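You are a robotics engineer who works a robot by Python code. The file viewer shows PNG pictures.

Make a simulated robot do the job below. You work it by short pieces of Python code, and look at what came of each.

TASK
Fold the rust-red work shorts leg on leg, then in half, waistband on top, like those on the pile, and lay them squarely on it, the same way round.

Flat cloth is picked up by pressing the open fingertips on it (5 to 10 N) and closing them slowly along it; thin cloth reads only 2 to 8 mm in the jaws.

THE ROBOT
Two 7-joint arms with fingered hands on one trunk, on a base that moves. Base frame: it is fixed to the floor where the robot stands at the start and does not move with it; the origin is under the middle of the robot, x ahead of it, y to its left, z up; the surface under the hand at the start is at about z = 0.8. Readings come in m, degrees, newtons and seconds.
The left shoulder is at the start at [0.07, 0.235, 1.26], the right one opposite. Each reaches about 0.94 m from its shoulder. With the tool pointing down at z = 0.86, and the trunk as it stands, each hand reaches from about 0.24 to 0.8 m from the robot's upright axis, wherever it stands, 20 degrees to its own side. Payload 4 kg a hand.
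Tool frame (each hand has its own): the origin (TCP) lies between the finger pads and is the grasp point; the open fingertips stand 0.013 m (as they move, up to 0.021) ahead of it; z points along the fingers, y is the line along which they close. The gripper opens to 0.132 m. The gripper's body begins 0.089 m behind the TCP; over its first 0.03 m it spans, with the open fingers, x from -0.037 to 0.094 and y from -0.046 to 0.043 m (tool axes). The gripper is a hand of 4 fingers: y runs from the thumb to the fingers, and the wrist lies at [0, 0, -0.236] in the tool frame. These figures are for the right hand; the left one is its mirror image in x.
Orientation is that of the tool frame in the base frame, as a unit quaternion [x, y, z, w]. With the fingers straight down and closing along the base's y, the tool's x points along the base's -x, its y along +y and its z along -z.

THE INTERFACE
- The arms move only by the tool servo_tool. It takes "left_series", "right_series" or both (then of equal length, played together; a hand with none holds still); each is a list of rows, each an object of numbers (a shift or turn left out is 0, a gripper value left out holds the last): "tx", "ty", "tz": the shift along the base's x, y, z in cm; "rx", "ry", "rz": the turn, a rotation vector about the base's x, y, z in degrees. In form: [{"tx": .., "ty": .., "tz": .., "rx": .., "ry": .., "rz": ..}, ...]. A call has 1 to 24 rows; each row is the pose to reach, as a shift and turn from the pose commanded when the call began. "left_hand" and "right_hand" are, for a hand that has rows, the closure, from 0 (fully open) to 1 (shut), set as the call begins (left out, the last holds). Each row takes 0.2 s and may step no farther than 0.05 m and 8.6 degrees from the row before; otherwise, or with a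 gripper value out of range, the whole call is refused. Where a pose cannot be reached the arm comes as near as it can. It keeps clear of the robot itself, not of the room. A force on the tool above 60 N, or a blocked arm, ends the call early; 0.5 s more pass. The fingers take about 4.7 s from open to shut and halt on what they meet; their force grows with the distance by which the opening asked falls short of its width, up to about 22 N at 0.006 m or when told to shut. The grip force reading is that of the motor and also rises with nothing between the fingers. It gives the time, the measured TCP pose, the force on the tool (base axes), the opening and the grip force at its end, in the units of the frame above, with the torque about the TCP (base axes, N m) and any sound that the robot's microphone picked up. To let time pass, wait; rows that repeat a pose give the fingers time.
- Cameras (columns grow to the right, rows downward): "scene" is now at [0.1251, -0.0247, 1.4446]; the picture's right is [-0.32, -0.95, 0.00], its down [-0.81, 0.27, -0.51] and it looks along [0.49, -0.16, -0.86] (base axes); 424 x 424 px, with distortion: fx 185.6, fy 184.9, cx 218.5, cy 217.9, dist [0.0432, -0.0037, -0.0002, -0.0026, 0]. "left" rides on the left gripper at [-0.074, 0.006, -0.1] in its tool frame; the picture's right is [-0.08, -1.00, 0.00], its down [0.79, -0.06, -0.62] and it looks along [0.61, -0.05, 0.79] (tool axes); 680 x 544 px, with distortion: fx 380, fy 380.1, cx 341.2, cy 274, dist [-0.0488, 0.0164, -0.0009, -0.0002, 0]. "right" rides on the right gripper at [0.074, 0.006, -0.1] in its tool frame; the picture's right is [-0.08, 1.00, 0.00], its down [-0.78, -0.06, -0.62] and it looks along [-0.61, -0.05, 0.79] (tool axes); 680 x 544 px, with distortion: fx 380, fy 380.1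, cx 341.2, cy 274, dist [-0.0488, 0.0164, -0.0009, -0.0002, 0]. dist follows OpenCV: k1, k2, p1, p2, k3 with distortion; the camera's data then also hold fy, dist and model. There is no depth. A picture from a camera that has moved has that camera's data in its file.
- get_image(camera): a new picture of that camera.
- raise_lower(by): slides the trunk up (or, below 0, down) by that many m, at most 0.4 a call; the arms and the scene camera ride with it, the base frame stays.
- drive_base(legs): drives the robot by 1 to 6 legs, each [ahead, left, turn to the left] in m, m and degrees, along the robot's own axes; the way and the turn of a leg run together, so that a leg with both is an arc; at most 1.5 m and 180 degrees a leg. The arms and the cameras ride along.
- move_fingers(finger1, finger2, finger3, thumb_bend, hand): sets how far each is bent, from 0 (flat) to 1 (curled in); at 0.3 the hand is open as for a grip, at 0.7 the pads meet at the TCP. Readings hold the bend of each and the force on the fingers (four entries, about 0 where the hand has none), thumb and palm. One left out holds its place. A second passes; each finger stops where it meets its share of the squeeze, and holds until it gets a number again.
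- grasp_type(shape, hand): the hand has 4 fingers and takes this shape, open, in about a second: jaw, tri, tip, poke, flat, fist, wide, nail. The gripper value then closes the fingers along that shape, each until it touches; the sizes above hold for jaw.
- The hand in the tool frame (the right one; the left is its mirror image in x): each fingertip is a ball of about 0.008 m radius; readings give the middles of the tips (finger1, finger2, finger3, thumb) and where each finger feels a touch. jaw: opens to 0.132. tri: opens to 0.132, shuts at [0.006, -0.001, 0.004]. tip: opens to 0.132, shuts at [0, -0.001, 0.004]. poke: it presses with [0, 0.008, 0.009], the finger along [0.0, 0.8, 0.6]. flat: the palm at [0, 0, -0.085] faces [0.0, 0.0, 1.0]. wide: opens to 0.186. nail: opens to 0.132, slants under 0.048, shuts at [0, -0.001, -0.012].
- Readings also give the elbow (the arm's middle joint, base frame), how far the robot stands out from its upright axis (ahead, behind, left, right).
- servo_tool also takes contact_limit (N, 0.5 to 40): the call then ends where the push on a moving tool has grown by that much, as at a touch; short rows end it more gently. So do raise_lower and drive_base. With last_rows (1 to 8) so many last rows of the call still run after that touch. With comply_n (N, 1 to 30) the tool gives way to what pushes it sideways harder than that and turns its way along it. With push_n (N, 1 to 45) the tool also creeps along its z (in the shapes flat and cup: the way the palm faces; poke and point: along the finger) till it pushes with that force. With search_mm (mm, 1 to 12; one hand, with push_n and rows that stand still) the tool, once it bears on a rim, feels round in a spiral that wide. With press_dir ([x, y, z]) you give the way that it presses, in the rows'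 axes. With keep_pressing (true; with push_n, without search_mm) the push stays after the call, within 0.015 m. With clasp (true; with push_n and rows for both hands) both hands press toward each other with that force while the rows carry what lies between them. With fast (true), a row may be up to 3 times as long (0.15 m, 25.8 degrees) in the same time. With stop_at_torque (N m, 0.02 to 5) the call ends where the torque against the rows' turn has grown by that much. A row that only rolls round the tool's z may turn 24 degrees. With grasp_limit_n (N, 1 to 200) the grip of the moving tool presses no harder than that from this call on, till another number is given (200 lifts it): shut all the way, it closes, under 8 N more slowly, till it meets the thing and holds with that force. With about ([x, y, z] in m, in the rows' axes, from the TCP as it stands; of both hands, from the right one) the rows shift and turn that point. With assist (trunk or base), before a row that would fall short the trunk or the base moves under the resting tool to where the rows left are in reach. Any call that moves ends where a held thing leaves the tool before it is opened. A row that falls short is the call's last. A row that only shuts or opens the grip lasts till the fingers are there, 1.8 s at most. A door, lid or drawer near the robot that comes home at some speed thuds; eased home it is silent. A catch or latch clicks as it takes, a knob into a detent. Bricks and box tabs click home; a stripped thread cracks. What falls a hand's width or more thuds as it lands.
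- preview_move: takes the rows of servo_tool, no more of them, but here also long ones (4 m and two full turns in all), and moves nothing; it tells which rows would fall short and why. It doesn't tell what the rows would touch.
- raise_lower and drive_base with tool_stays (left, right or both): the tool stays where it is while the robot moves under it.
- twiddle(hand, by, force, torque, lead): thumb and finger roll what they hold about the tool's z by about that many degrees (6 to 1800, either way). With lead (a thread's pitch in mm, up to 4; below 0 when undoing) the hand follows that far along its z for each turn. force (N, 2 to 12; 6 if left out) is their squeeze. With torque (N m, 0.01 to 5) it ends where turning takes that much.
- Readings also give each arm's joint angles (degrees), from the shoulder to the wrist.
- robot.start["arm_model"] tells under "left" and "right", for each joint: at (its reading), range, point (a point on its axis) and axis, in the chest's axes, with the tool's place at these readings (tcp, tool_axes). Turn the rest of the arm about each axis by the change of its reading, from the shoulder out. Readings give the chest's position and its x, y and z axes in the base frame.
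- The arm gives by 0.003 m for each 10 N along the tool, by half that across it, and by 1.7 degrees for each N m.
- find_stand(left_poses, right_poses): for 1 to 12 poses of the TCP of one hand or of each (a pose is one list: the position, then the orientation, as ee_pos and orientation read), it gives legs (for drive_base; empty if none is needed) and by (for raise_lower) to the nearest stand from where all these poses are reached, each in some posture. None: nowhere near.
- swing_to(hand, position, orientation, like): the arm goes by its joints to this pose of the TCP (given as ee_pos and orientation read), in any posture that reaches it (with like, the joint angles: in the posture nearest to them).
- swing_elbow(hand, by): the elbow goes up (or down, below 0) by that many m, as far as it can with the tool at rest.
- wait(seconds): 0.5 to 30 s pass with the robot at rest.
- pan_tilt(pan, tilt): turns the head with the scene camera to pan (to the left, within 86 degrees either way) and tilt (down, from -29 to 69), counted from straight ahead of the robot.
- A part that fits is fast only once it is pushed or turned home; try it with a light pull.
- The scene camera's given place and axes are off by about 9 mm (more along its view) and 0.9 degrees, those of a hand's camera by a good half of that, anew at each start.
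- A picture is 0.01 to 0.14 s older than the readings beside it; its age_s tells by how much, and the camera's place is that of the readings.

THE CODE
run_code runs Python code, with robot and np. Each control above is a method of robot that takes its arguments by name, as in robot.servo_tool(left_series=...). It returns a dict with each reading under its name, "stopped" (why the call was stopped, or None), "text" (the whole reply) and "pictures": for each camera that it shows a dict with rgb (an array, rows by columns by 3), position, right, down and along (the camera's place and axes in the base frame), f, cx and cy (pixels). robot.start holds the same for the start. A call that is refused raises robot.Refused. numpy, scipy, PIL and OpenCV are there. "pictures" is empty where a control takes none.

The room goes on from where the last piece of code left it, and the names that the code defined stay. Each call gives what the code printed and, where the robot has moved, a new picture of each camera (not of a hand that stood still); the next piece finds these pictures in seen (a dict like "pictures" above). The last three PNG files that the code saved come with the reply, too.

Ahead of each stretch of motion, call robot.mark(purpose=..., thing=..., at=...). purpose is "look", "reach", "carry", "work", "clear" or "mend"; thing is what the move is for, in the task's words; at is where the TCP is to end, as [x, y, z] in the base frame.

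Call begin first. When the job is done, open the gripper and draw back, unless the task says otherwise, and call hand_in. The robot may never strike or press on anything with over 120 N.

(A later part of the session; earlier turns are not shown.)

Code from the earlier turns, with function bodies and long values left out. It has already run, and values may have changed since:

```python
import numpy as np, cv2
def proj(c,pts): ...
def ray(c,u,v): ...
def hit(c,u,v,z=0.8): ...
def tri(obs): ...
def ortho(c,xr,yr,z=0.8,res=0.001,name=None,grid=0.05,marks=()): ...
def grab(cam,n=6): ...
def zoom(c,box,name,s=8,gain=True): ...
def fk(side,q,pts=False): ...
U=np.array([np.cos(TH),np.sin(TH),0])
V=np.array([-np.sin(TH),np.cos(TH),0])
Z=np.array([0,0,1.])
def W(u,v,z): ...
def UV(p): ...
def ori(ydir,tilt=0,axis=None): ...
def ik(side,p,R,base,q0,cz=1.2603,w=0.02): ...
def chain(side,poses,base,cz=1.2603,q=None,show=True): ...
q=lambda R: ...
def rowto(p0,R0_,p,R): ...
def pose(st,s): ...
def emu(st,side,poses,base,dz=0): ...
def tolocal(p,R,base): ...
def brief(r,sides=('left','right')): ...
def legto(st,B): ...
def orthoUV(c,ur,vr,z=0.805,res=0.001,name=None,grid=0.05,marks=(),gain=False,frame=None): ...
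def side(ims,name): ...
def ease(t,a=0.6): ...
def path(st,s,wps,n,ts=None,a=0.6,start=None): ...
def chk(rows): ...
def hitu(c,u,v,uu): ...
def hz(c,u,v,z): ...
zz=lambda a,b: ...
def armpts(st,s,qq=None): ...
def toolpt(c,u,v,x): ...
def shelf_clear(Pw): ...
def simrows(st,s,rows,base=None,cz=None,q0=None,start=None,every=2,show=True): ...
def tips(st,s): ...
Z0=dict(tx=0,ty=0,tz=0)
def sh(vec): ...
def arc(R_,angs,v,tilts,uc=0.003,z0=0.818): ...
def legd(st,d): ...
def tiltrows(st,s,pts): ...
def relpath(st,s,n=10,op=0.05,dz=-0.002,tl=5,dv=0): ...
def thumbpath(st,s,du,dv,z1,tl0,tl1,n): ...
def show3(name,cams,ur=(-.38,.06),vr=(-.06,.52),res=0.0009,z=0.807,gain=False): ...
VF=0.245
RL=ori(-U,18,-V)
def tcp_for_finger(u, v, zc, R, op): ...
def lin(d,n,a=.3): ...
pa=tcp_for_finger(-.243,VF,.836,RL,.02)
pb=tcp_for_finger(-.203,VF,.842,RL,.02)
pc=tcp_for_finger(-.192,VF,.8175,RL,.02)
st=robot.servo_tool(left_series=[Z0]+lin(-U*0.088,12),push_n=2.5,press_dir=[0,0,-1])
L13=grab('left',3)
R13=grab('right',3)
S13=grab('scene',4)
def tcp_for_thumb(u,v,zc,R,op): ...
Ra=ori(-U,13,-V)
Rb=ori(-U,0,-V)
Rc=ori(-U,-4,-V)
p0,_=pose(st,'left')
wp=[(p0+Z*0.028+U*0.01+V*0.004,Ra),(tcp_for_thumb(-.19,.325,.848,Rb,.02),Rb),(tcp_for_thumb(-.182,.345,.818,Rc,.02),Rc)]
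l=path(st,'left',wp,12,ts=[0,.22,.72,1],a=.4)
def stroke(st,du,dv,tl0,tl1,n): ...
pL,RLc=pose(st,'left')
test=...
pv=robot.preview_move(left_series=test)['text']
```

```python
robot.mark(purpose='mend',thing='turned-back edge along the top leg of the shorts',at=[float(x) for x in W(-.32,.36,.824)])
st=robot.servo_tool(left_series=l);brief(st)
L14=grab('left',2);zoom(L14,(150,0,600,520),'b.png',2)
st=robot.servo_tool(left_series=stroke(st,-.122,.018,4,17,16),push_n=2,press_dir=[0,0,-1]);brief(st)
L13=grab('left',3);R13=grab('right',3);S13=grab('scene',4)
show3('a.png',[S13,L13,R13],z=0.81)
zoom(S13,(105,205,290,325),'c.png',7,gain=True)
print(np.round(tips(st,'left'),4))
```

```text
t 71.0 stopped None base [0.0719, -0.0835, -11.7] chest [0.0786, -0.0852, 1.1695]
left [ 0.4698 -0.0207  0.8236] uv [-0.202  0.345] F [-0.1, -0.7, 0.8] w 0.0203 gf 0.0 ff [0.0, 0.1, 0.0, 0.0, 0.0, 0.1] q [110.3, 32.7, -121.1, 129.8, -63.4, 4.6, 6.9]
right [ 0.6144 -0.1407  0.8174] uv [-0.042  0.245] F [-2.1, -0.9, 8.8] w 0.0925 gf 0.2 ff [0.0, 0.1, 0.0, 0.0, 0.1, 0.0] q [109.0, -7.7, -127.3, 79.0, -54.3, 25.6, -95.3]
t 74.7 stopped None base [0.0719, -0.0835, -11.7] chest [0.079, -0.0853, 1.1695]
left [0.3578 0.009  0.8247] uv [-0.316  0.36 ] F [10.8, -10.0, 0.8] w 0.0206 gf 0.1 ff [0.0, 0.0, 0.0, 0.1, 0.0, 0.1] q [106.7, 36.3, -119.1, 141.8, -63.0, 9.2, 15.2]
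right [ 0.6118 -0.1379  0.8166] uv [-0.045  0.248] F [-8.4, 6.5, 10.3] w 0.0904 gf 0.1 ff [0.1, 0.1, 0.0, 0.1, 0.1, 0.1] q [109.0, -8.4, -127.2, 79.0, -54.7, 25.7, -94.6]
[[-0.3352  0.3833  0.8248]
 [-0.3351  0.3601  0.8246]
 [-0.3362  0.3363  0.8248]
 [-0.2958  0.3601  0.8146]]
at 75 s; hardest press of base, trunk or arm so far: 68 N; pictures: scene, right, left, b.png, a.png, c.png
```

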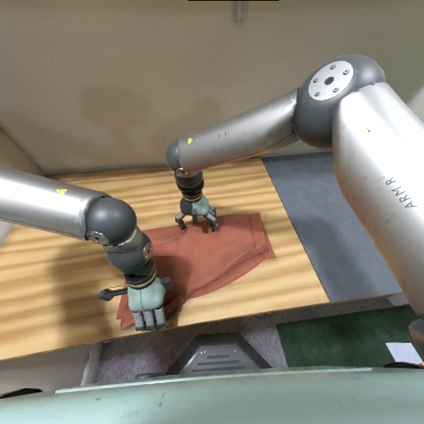

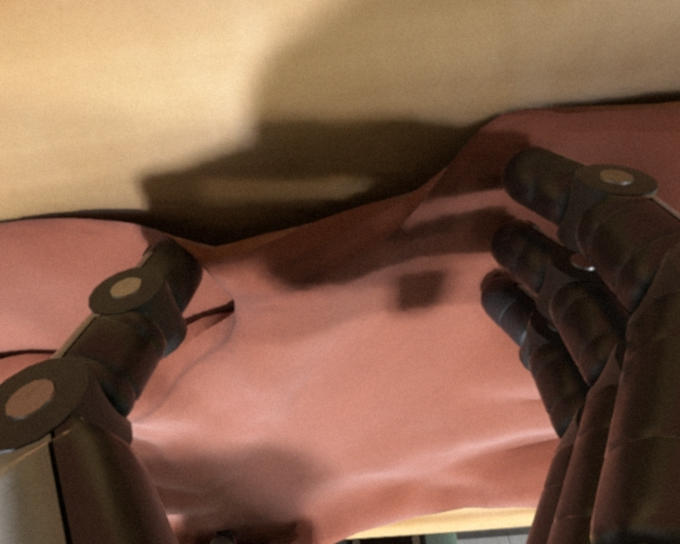

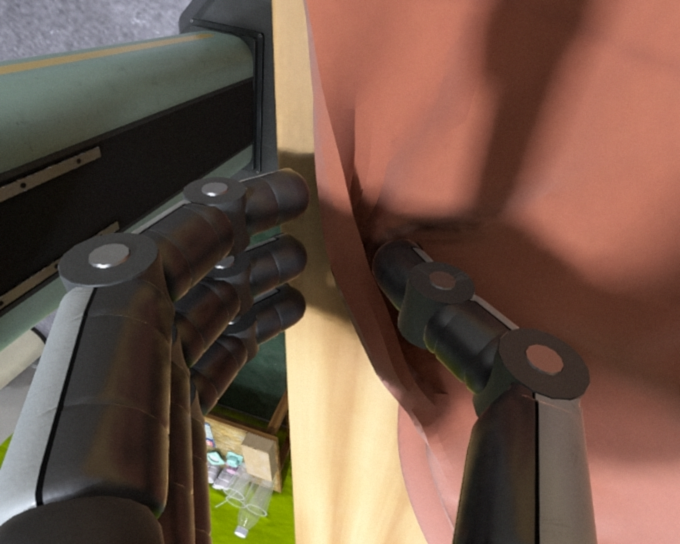

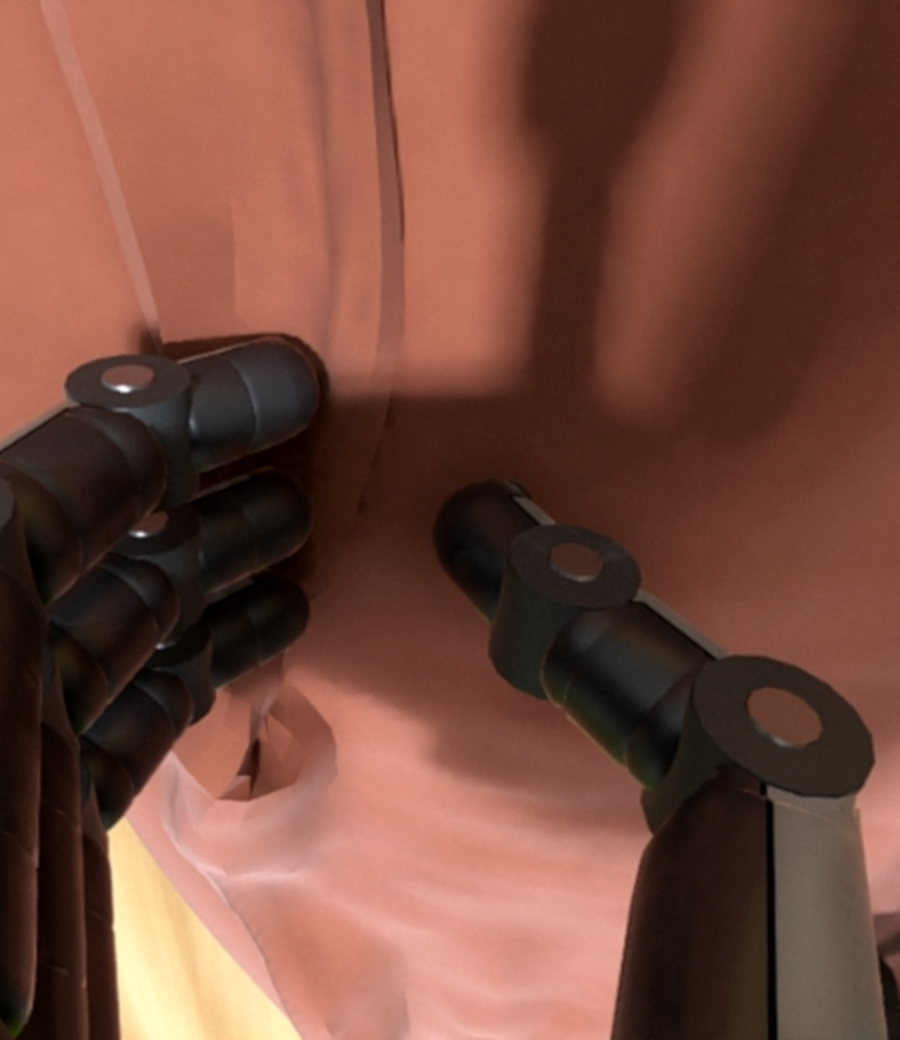

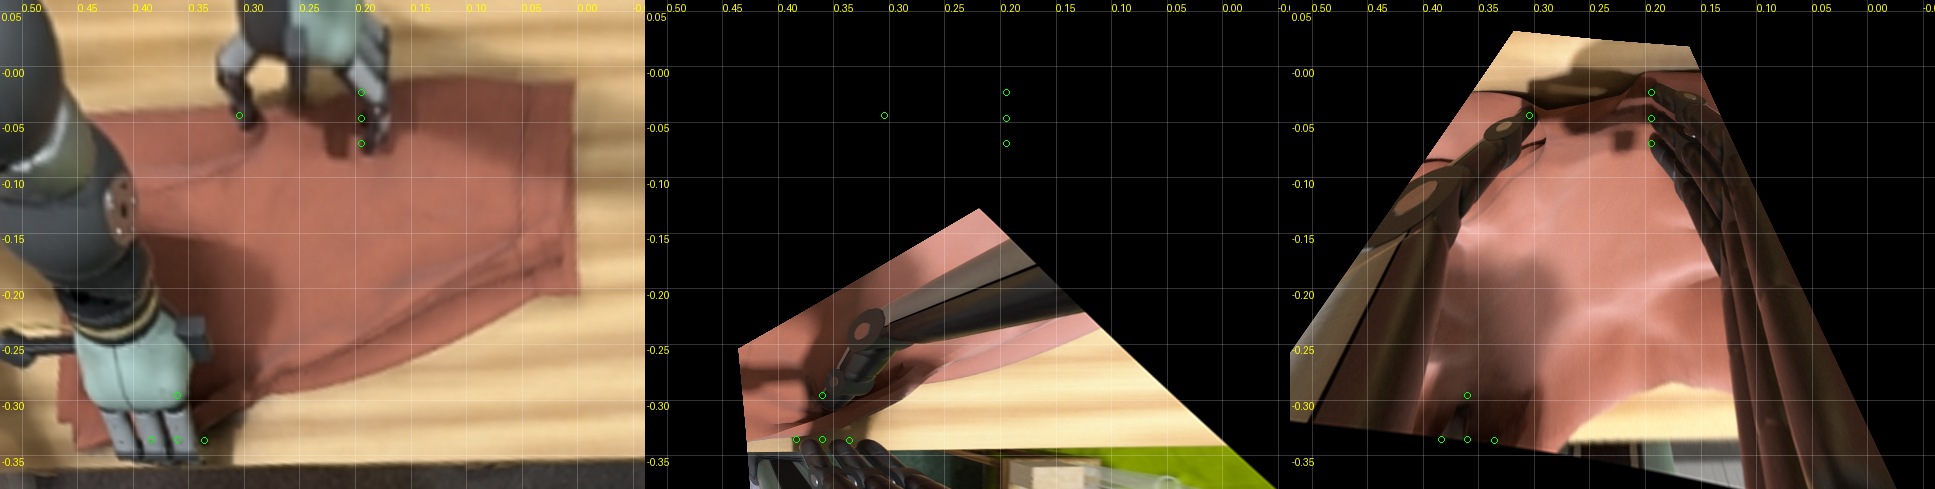

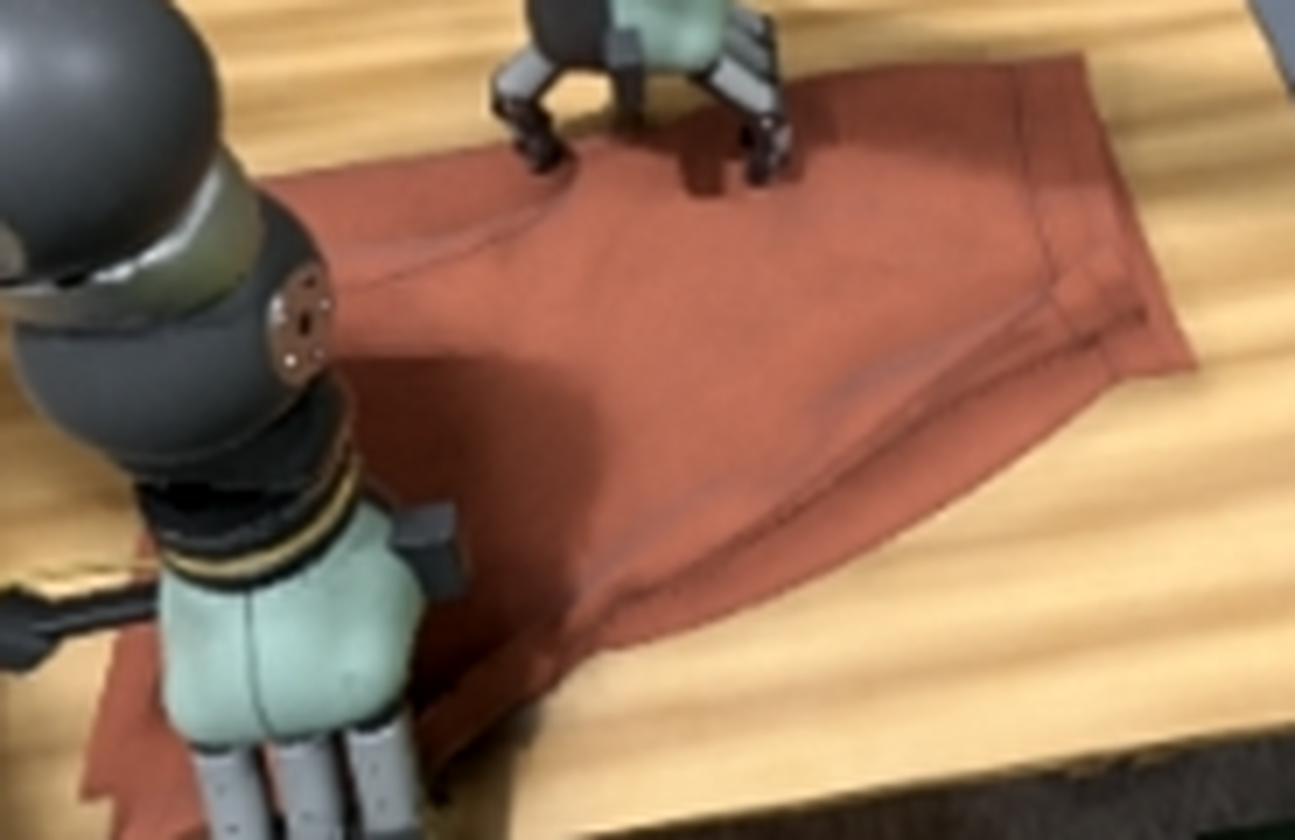

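```python
zoom(L13,(270,0,560,544),'a.png',3)
orthoUV(grab('scene',10),(-.38,.06),(-.06,.52),z=0.807,res=0.0005,name='b.png',gain=True)
zoom(R13,(0,80,600,544),'c.png',2)
print(st['text'])
```

```text
clock: 74.7
left_ee_pos: [0.3578, 0.009, 0.8247]
left_orientation: [-0.652, 0.745, 0.103, -0.096]
left_wrist_force: [10.8, -10.0, 0.8]
left_wrist_torque: [-0.05, -0.28, -0.21]
left_grip_width: 0.0206
left_grasp_force: 0.1
left_shape: jaw
left_bend: [0.64, 0.64, 0.64, 0.63]
left_finger forces: [0.0, 0.0, 0.0, 0.1, 0.0, 0.1]
left_fingertips: [[-0.023, 0.0181, 0.0049], [0.0002, 0.0179, 0.0053], [0.024, 0.0189, 0.0056], [0.0001, -0.0226, 0.004]]
left_joint angles: [106.7, 36.3, -119.1, 141.8, -63.0, 9.2, 15.2]
left_elbow: [0.5111, 0.252, 1.2398]
right_ee_pos: [0.6118, -0.1379, 0.8166]
right_orientation: [0.997, -0.071, -0.003, 0.01]
right_wrist_force: [-8.4, 6.5, 10.3]
right_still pressing with: 10
right_wrist_torque: [-0.45, 0.03, -0.43]
right_grip_width: 0.0904
right_grasp_force: 0.1
right_shape: jaw
right_bend: [0.43, 0.43, 0.42, 0.43]
right_finger forces: [0.1, 0.1, 0.0, 0.1, 0.1, 0.1]
right_fingertips: [[0.0232, 0.053, 0.006], [-0.0004, 0.0529, 0.0041], [-0.023, 0.0537, 0.0058], [0.0009, -0.0564, 0.0042]]
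right_joint angles: [109.0, -8.4, -127.2, 79.0, -54.7, 25.7, -94.6]
right_elbow: [0.432, -0.3229, 1.262]
left joints allow a turn about the tool's z of: [180.0, -150.0]
trunk travel left (down, up): [-0.649, 0.291]
robot x, y, heading: [0.0719, -0.0835, -11.7]
stands out: [0.64, 0.29, 0.5, 0.3]
chest position: [0.079, -0.0853, 1.1695]
chest axes: [[0.9791, -0.2033, -0.003], [0.2033, 0.9791, -0.0009], [0.0031, 0.0002, 1.0]]
head pan, tilt: [-2.9, 52.0]
hardest press of base, trunk or arm so far: 68 N
stops so far: 1
at 75 s; hardest press of base, trunk or arm so far: 68 N; pictures: a.png, b.png, c.png
```

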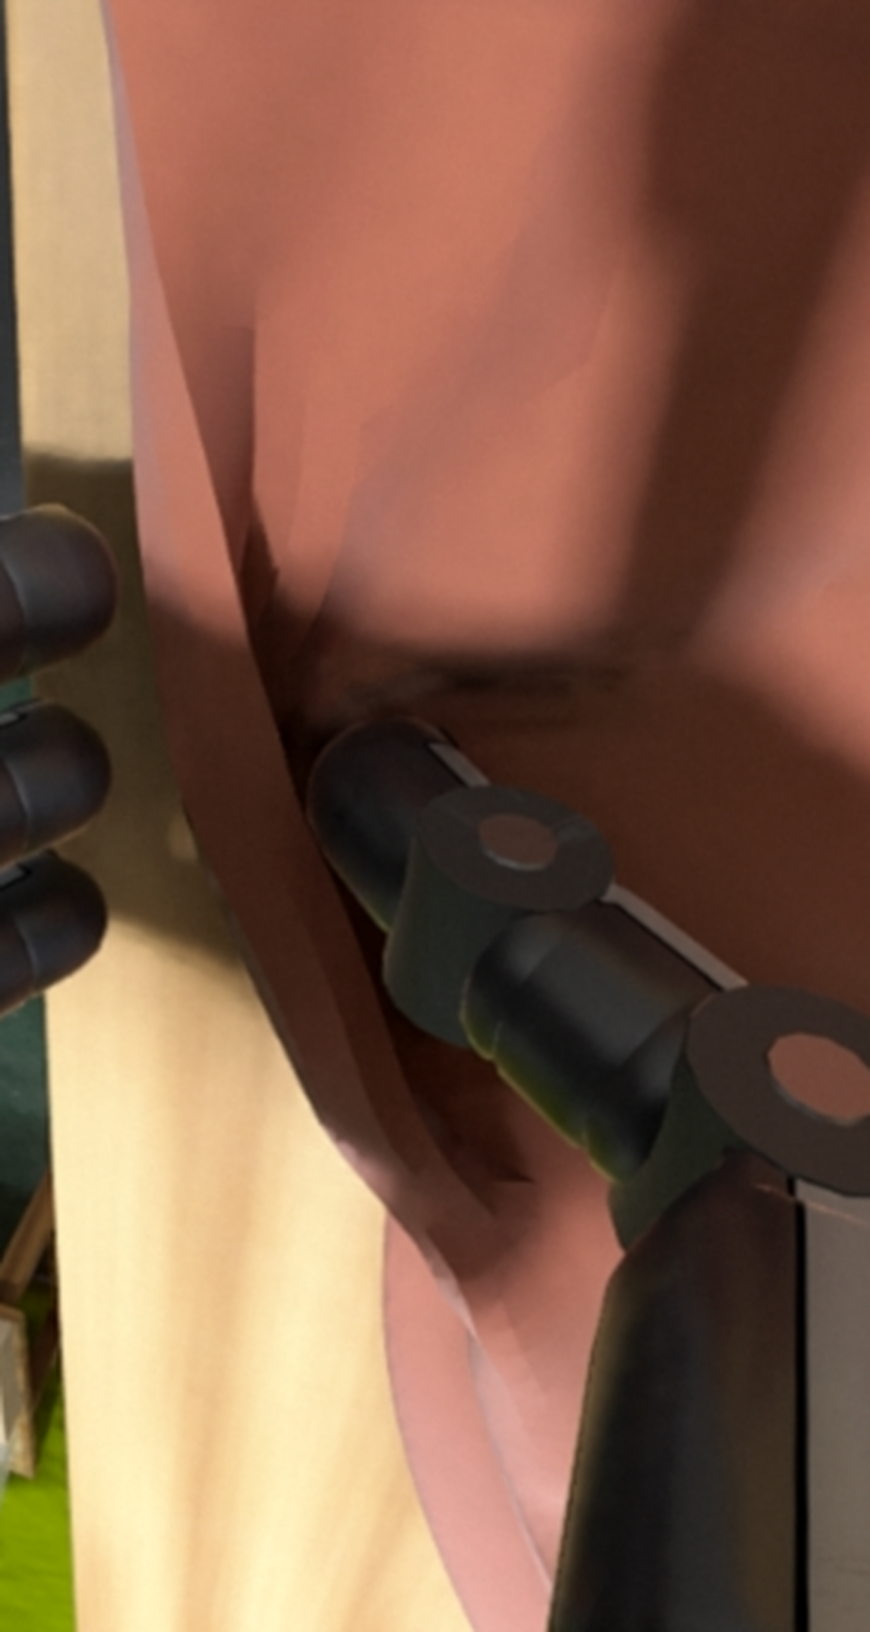

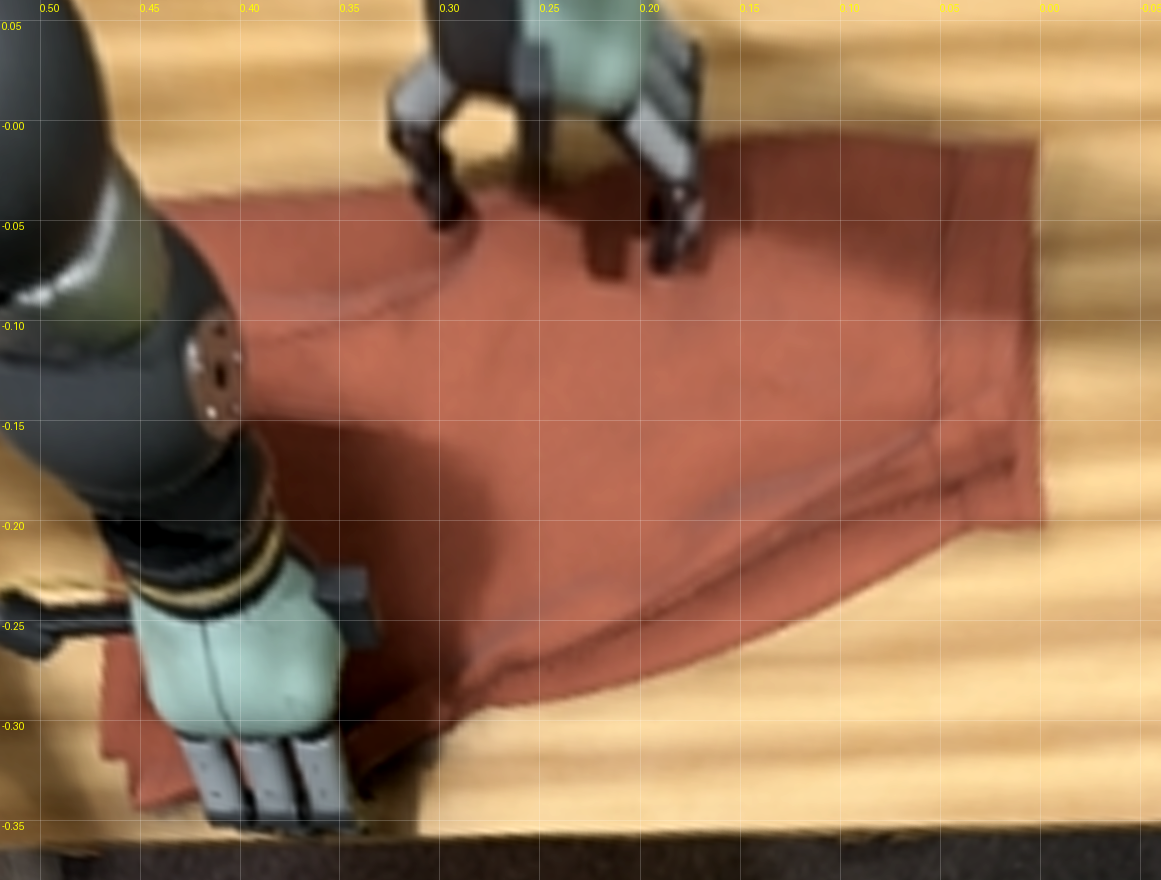

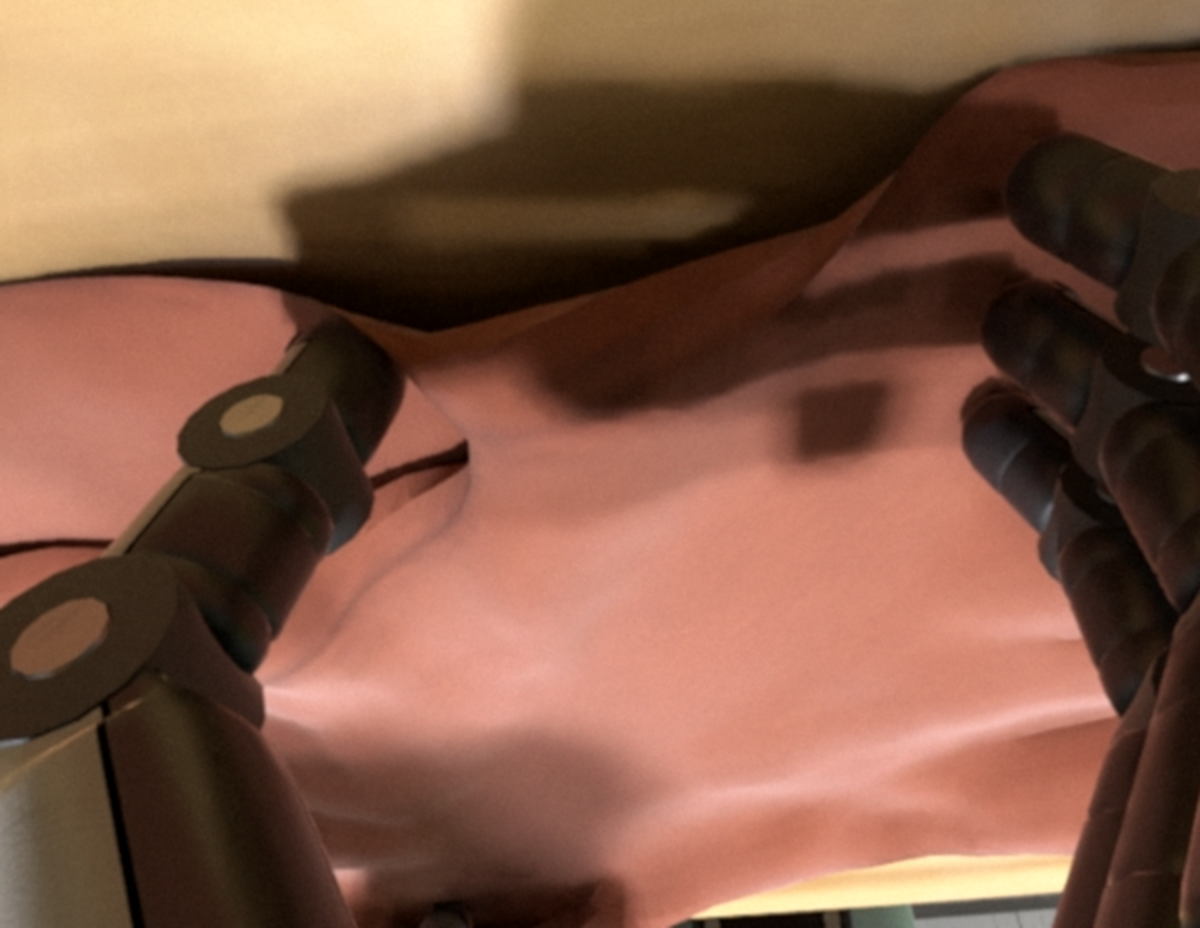

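```python
p0,R0c=pose(st,'left')
pl=tcp_for_finger(-.268,.205,.842,RL,0.02)
wp=[(p0+U*0.012-V*0.008+Z*0.004,R0c),(p0+U*0.02-V*0.014+Z*0.04,ori(-U,-13,-V)),(W(-.265,.27,.868),ori(-U,4,-V)),(pl,RL)]
l=path(st,'left',wp,15,ts=[0,.17,.4,.72,1],a=.3)
print(chk(l));pv=robot.preview_move(left_series=l)['text'];print(pv)
if pv.startswith('every'):
    robot.mark(purpose='mend',thing='top leg of the shorts, pulled askew',at=[float(x) for x in pl])
    st=robot.servo_tool(left_series=l);brief(st)
    L13=grab('left',3);R13=grab('right',3);S13=grab('scene',6)
    show3('a.png',[S13,L13,R13],z=0.81)
    zoom(S13,(105,205,290,335),'c.png',7,gain=True)
```

```text
(np.float64(2.45), np.float64(4.15))
every row is in reach
left fingertips at the last pose, as now bent (base frame): [[0.383, -0.125, 0.841], [0.38, -0.147, 0.84], [0.377, -0.17, 0.839], [0.418, -0.152, 0.853]]
t 79.0 stopped None base [0.0718, -0.0835, -11.7] chest [0.0779, -0.0863, 1.1701]
left [ 0.3955 -0.1493  0.8503] uv [-0.258  0.208] F [0.4, 0.0, -0.4] w 0.0197 gf 0.1 ff [0.0, 0.0, 0.0, 0.0, 0.0, 0.0] q [115.3, -6.0, -110.4, 135.4, -70.4, -7.5, 52.6]
right [ 0.6149 -0.1424  0.8159] uv [-0.042  0.244] F [-2.4, -2.1, 10.3] w 0.0862 gf 0.5 ff [0.0, 0.1, 0.0, 0.0, 0.1, 0.1] q [108.9, -8.2, -127.7, 78.7, -54.5, 25.5, -95.4]
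at 79 s; hardest press of base, trunk or arm so far: 68 N; pictures: scene, right, left, a.png, c.png
```

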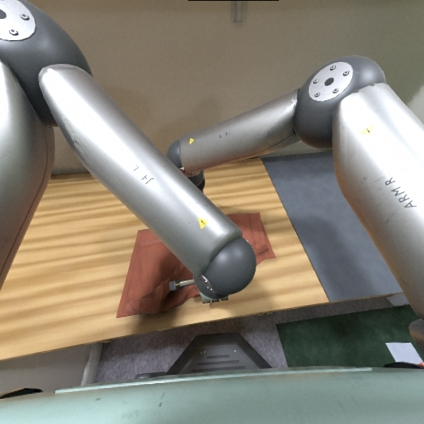

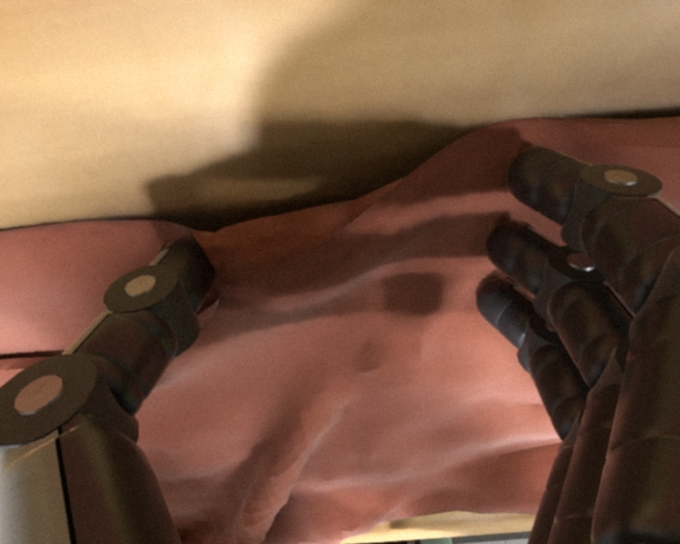

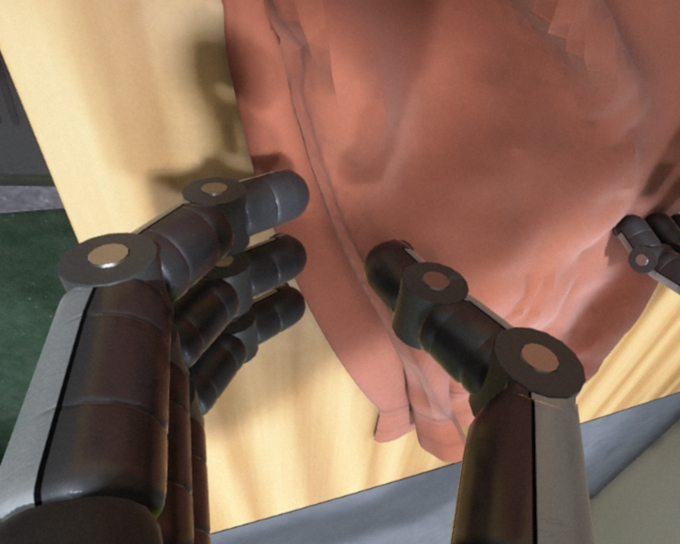

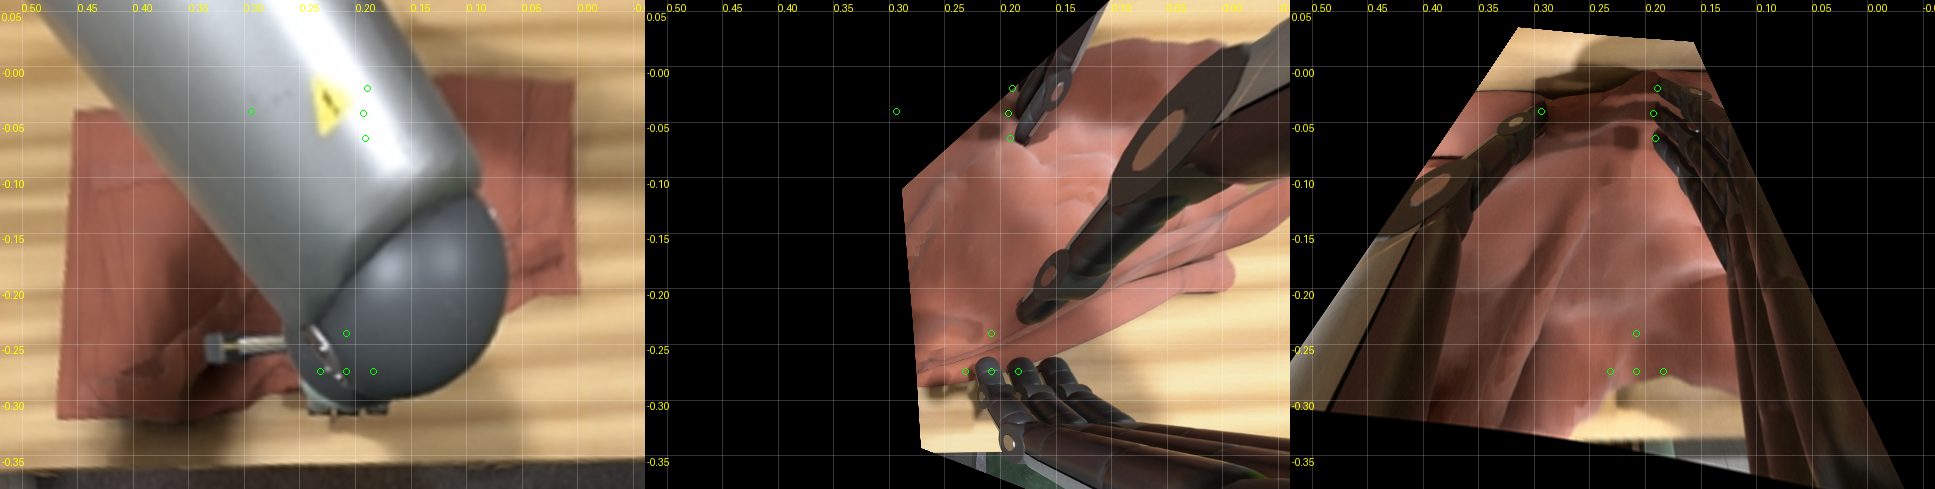

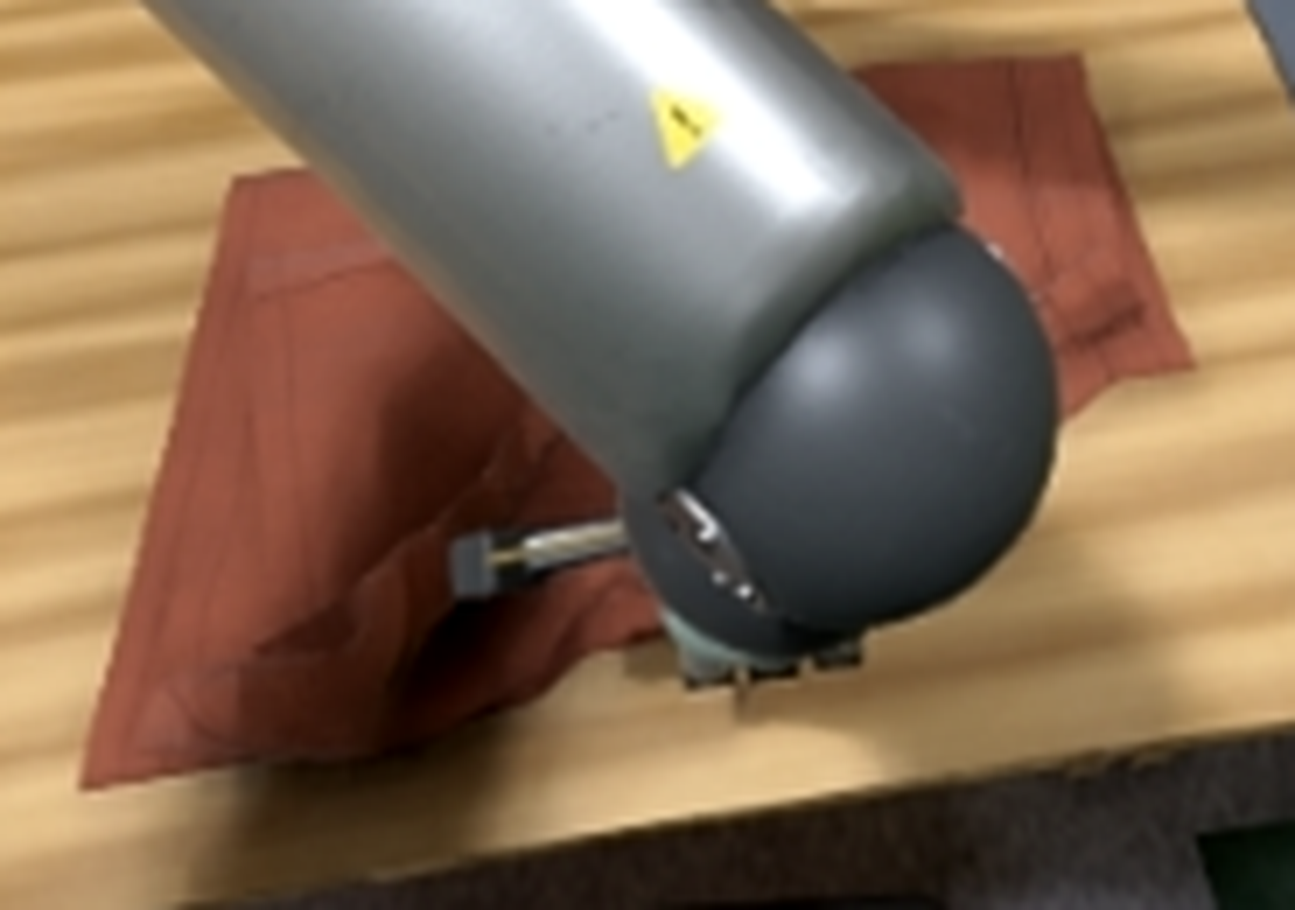

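```python
pl2=tcp_for_finger(-.265,.205,.8135,RL,0.02)
l=path(st,'left',[(pl2,RL)],8)
p0,R0c=pose(st,'right')
rr=path(st,'right',[(W(-.045,.25,.85),ori(-V)),(W(-.10,.315,.875),ori(-V))],8,ts=[0,.4,1],a=.4)
pv=robot.preview_move(left_series=l,right_series=rr)['text'];print(pv)
if pv.startswith('every'):
    st=robot.servo_tool(left_series=l,right_series=rr,right_hand=0.3);brief(st)
    st=robot.servo_tool(left_series=[Z0]*4,push_n=6,press_dir=[0,0,-1],keep_pressing=True);brief(st)
    L13=grab('left',3);R13=grab('right',3);S13=grab('scene',6)
    show3('a.png',[S13,L13,R13],z=0.81)
    zoom(R13,(0,0,680,544),'b.png',2)
```

```text
every row is in reach
left fingertips at the last pose, as now bent (base frame): [[0.392, -0.129, 0.814], [0.389, -0.152, 0.814], [0.386, -0.175, 0.813], [0.423, -0.156, 0.827]]
right fingertips at the last pose, as now bent (base frame): [[0.582, -0.119, 0.865], [0.559, -0.113, 0.865], [0.536, -0.111, 0.865], [0.572, -0.012, 0.868]]
t 80.9 stopped None base [0.0718, -0.0835, -11.7] chest [0.0791, -0.0857, 1.17]
left [ 0.4039 -0.1532  0.8239] uv [-0.25   0.205] F [0.4, -0.1, -0.4] w 0.0197 gf 0.1 ff [0.1, 0.0, 0.0, 0.0, 0.1, 0.0] q [111.9, -7.3, -114.6, 132.9, -69.4, -12.8, 50.9]
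right [ 0.5659 -0.0623  0.8714] uv [-0.101  0.317] F [-0.4, 0.3, -0.2] w 0.091 gf 0.1 ff [0.0, 0.1, 0.0, 0.0, 0.1, 0.1] q [114.4, -11.8, -117.6, 85.2, -58.4, 25.9, -85.7]
t 82.2 stopped None base [0.0718, -0.0834, -11.7] chest [0.0789, -0.086, 1.17]
left [ 0.4033 -0.1535  0.8198] uv [-0.25   0.205] F [0.0, 0.5, 4.8] w 0.0203 gf 0.0 ff [0.0, 0.1, 0.1, 0.0, 0.1, 0.0] q [111.4, -7.5, -115.1, 132.6, -69.3, -13.3, 50.7]
right [ 0.5665 -0.0633  0.871 ] uv [-0.1    0.316] F [-0.5, 0.2, -0.3] w 0.091 gf 0.0 ff [0.0, 0.0, 0.0, 0.0, 0.0, 0.1] q [114.3, -11.7, -117.7, 85.1, -58.3, 26.0, -85.8]
at 82 s; hardest press of base, trunk or arm so far: 68 N; pictures: scene, right, left, a.png, b.png
```

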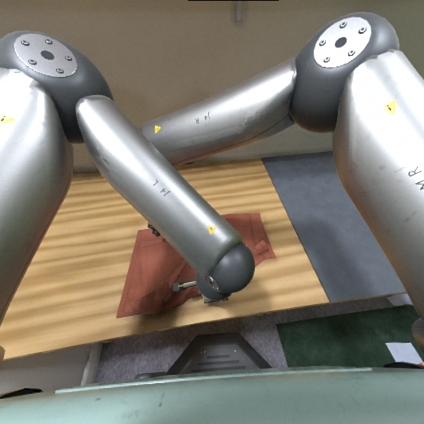

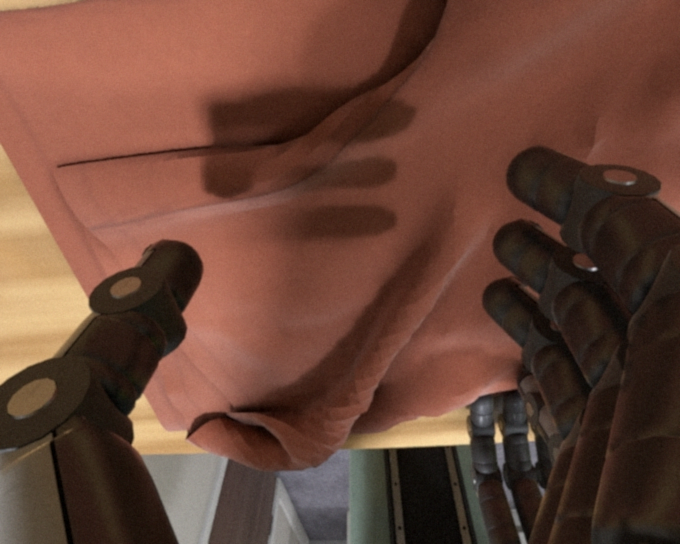

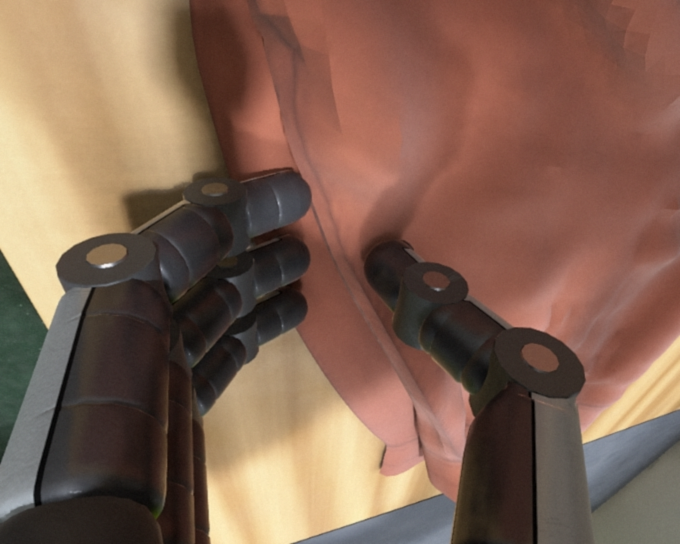

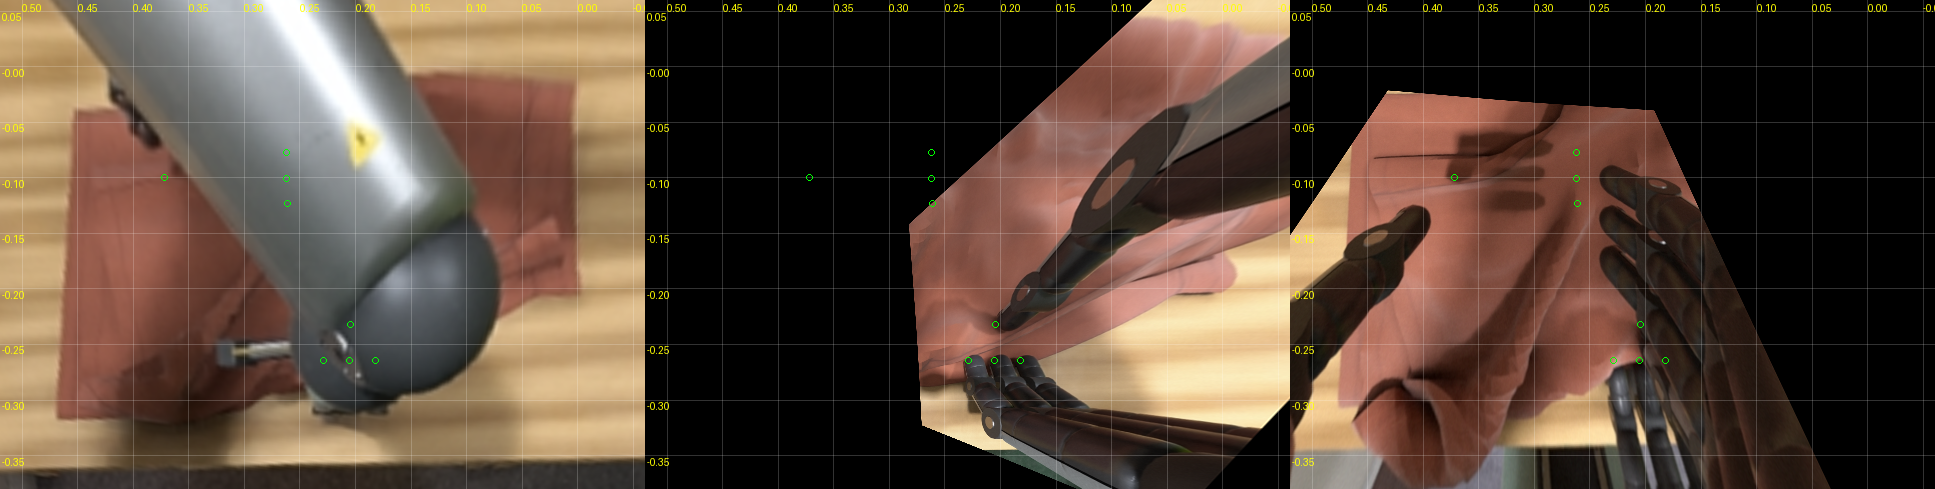

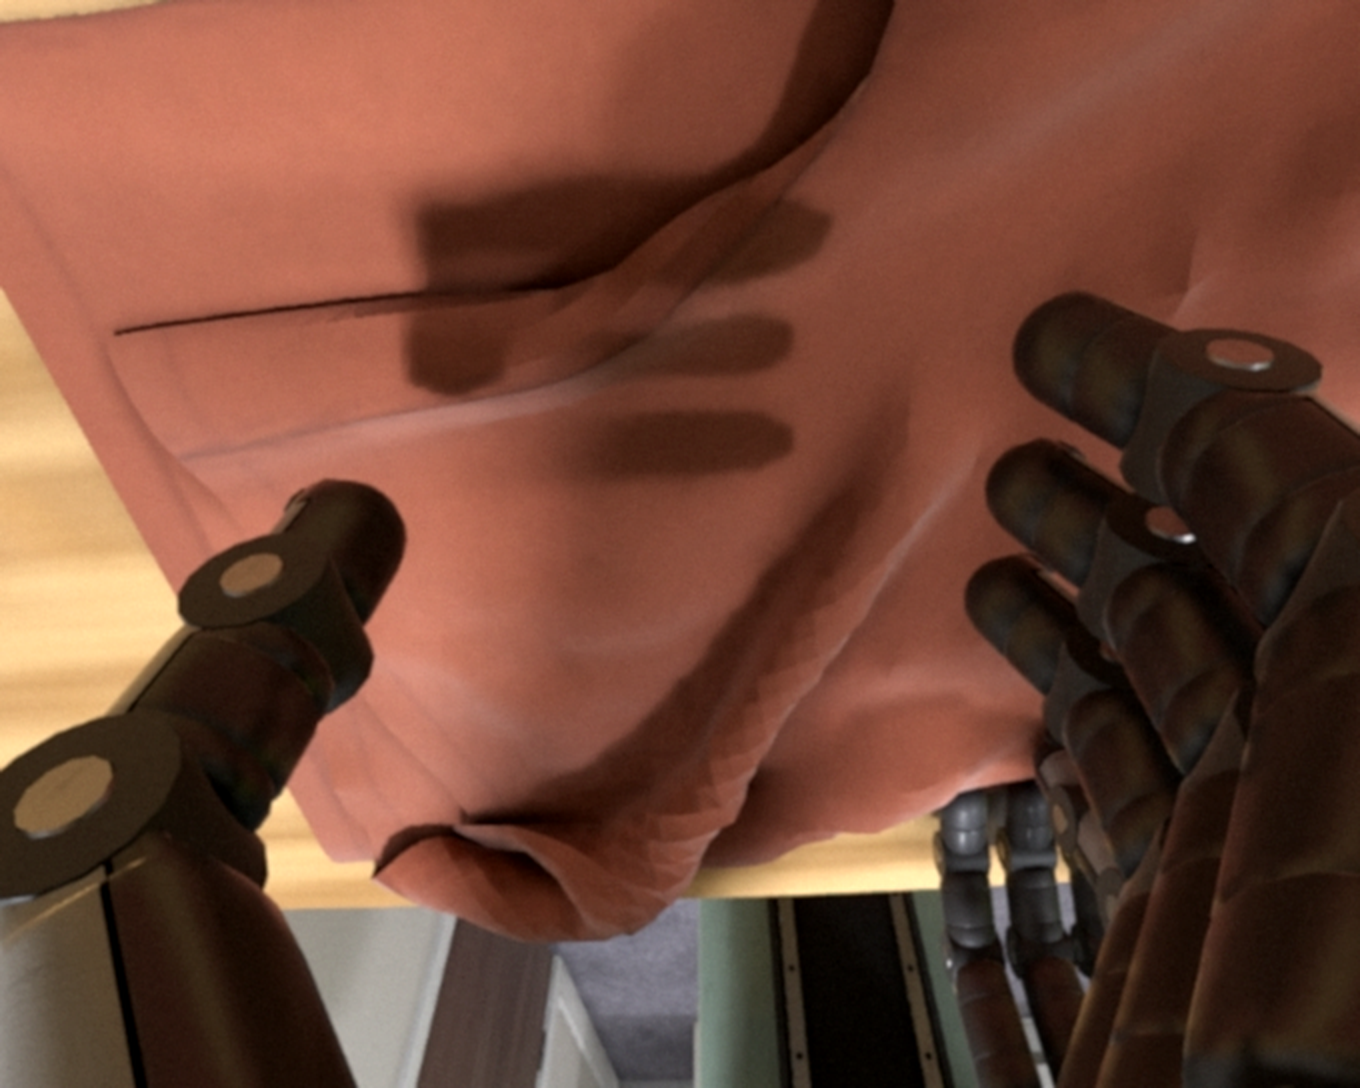

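```python
rr=path(st,'right',[(W(-.125,.325,.845),ori(-V)),(W(-.128,.325,.822),ori(-V))],6,ts=[0,.55,1],a=.4)
st=robot.servo_tool(right_series=rr);brief(st,('right',))
st=robot.servo_tool(right_series=[Z0]*2+lin(U*0.06,10),push_n=2,contact_limit=8);brief(st)
L13=grab('left',3);R13=grab('right',3);S13=grab('scene',6)
show3('a.png',[S13,L13,R13],z=0.81)
zoom(S13,(105,205,290,335),'c.png',7,gain=True)
```

```text
t 83.9 stopped None base [0.0719, -0.0835, -11.7] chest [0.079, -0.0861, 1.1699]
right [ 0.5398 -0.0502  0.8222] uv [-0.128  0.325] F [-0.4, -0.3, 0.0] w 0.091 gf 0.2 ff [0.1, 0.0, 0.0, 0.1, 0.1, 0.1] q [109.4, -14.0, -119.0, 87.0, -56.9, 20.5, -82.3]
t 87.2 stopped None base [0.0719, -0.0835, -11.7] chest [0.0786, -0.0858, 1.17]
left [ 0.4039 -0.1536  0.8212] uv [-0.25   0.205] F [0.0, 0.0, 5.8] w 0.0195 gf 0.1 ff [0.0, 0.0, 0.0, 0.1, 0.0, 0.1] q [111.4, -7.3, -114.9, 132.6, -69.4, -13.1, 50.5]
right [ 0.5986 -0.0577  0.818 ] uv [-0.069  0.326] F [-1.4, -0.4, 2.0] w 0.0914 gf 0.1 ff [0.1, 0.0, 0.0, 0.1, 0.0, 0.0] q [107.5, -17.5, -124.2, 72.7, -56.0, 27.3, -91.0]
at 87 s; hardest press of base, trunk or arm so far: 68 N; pictures: scene, right, a.png, c.png
```

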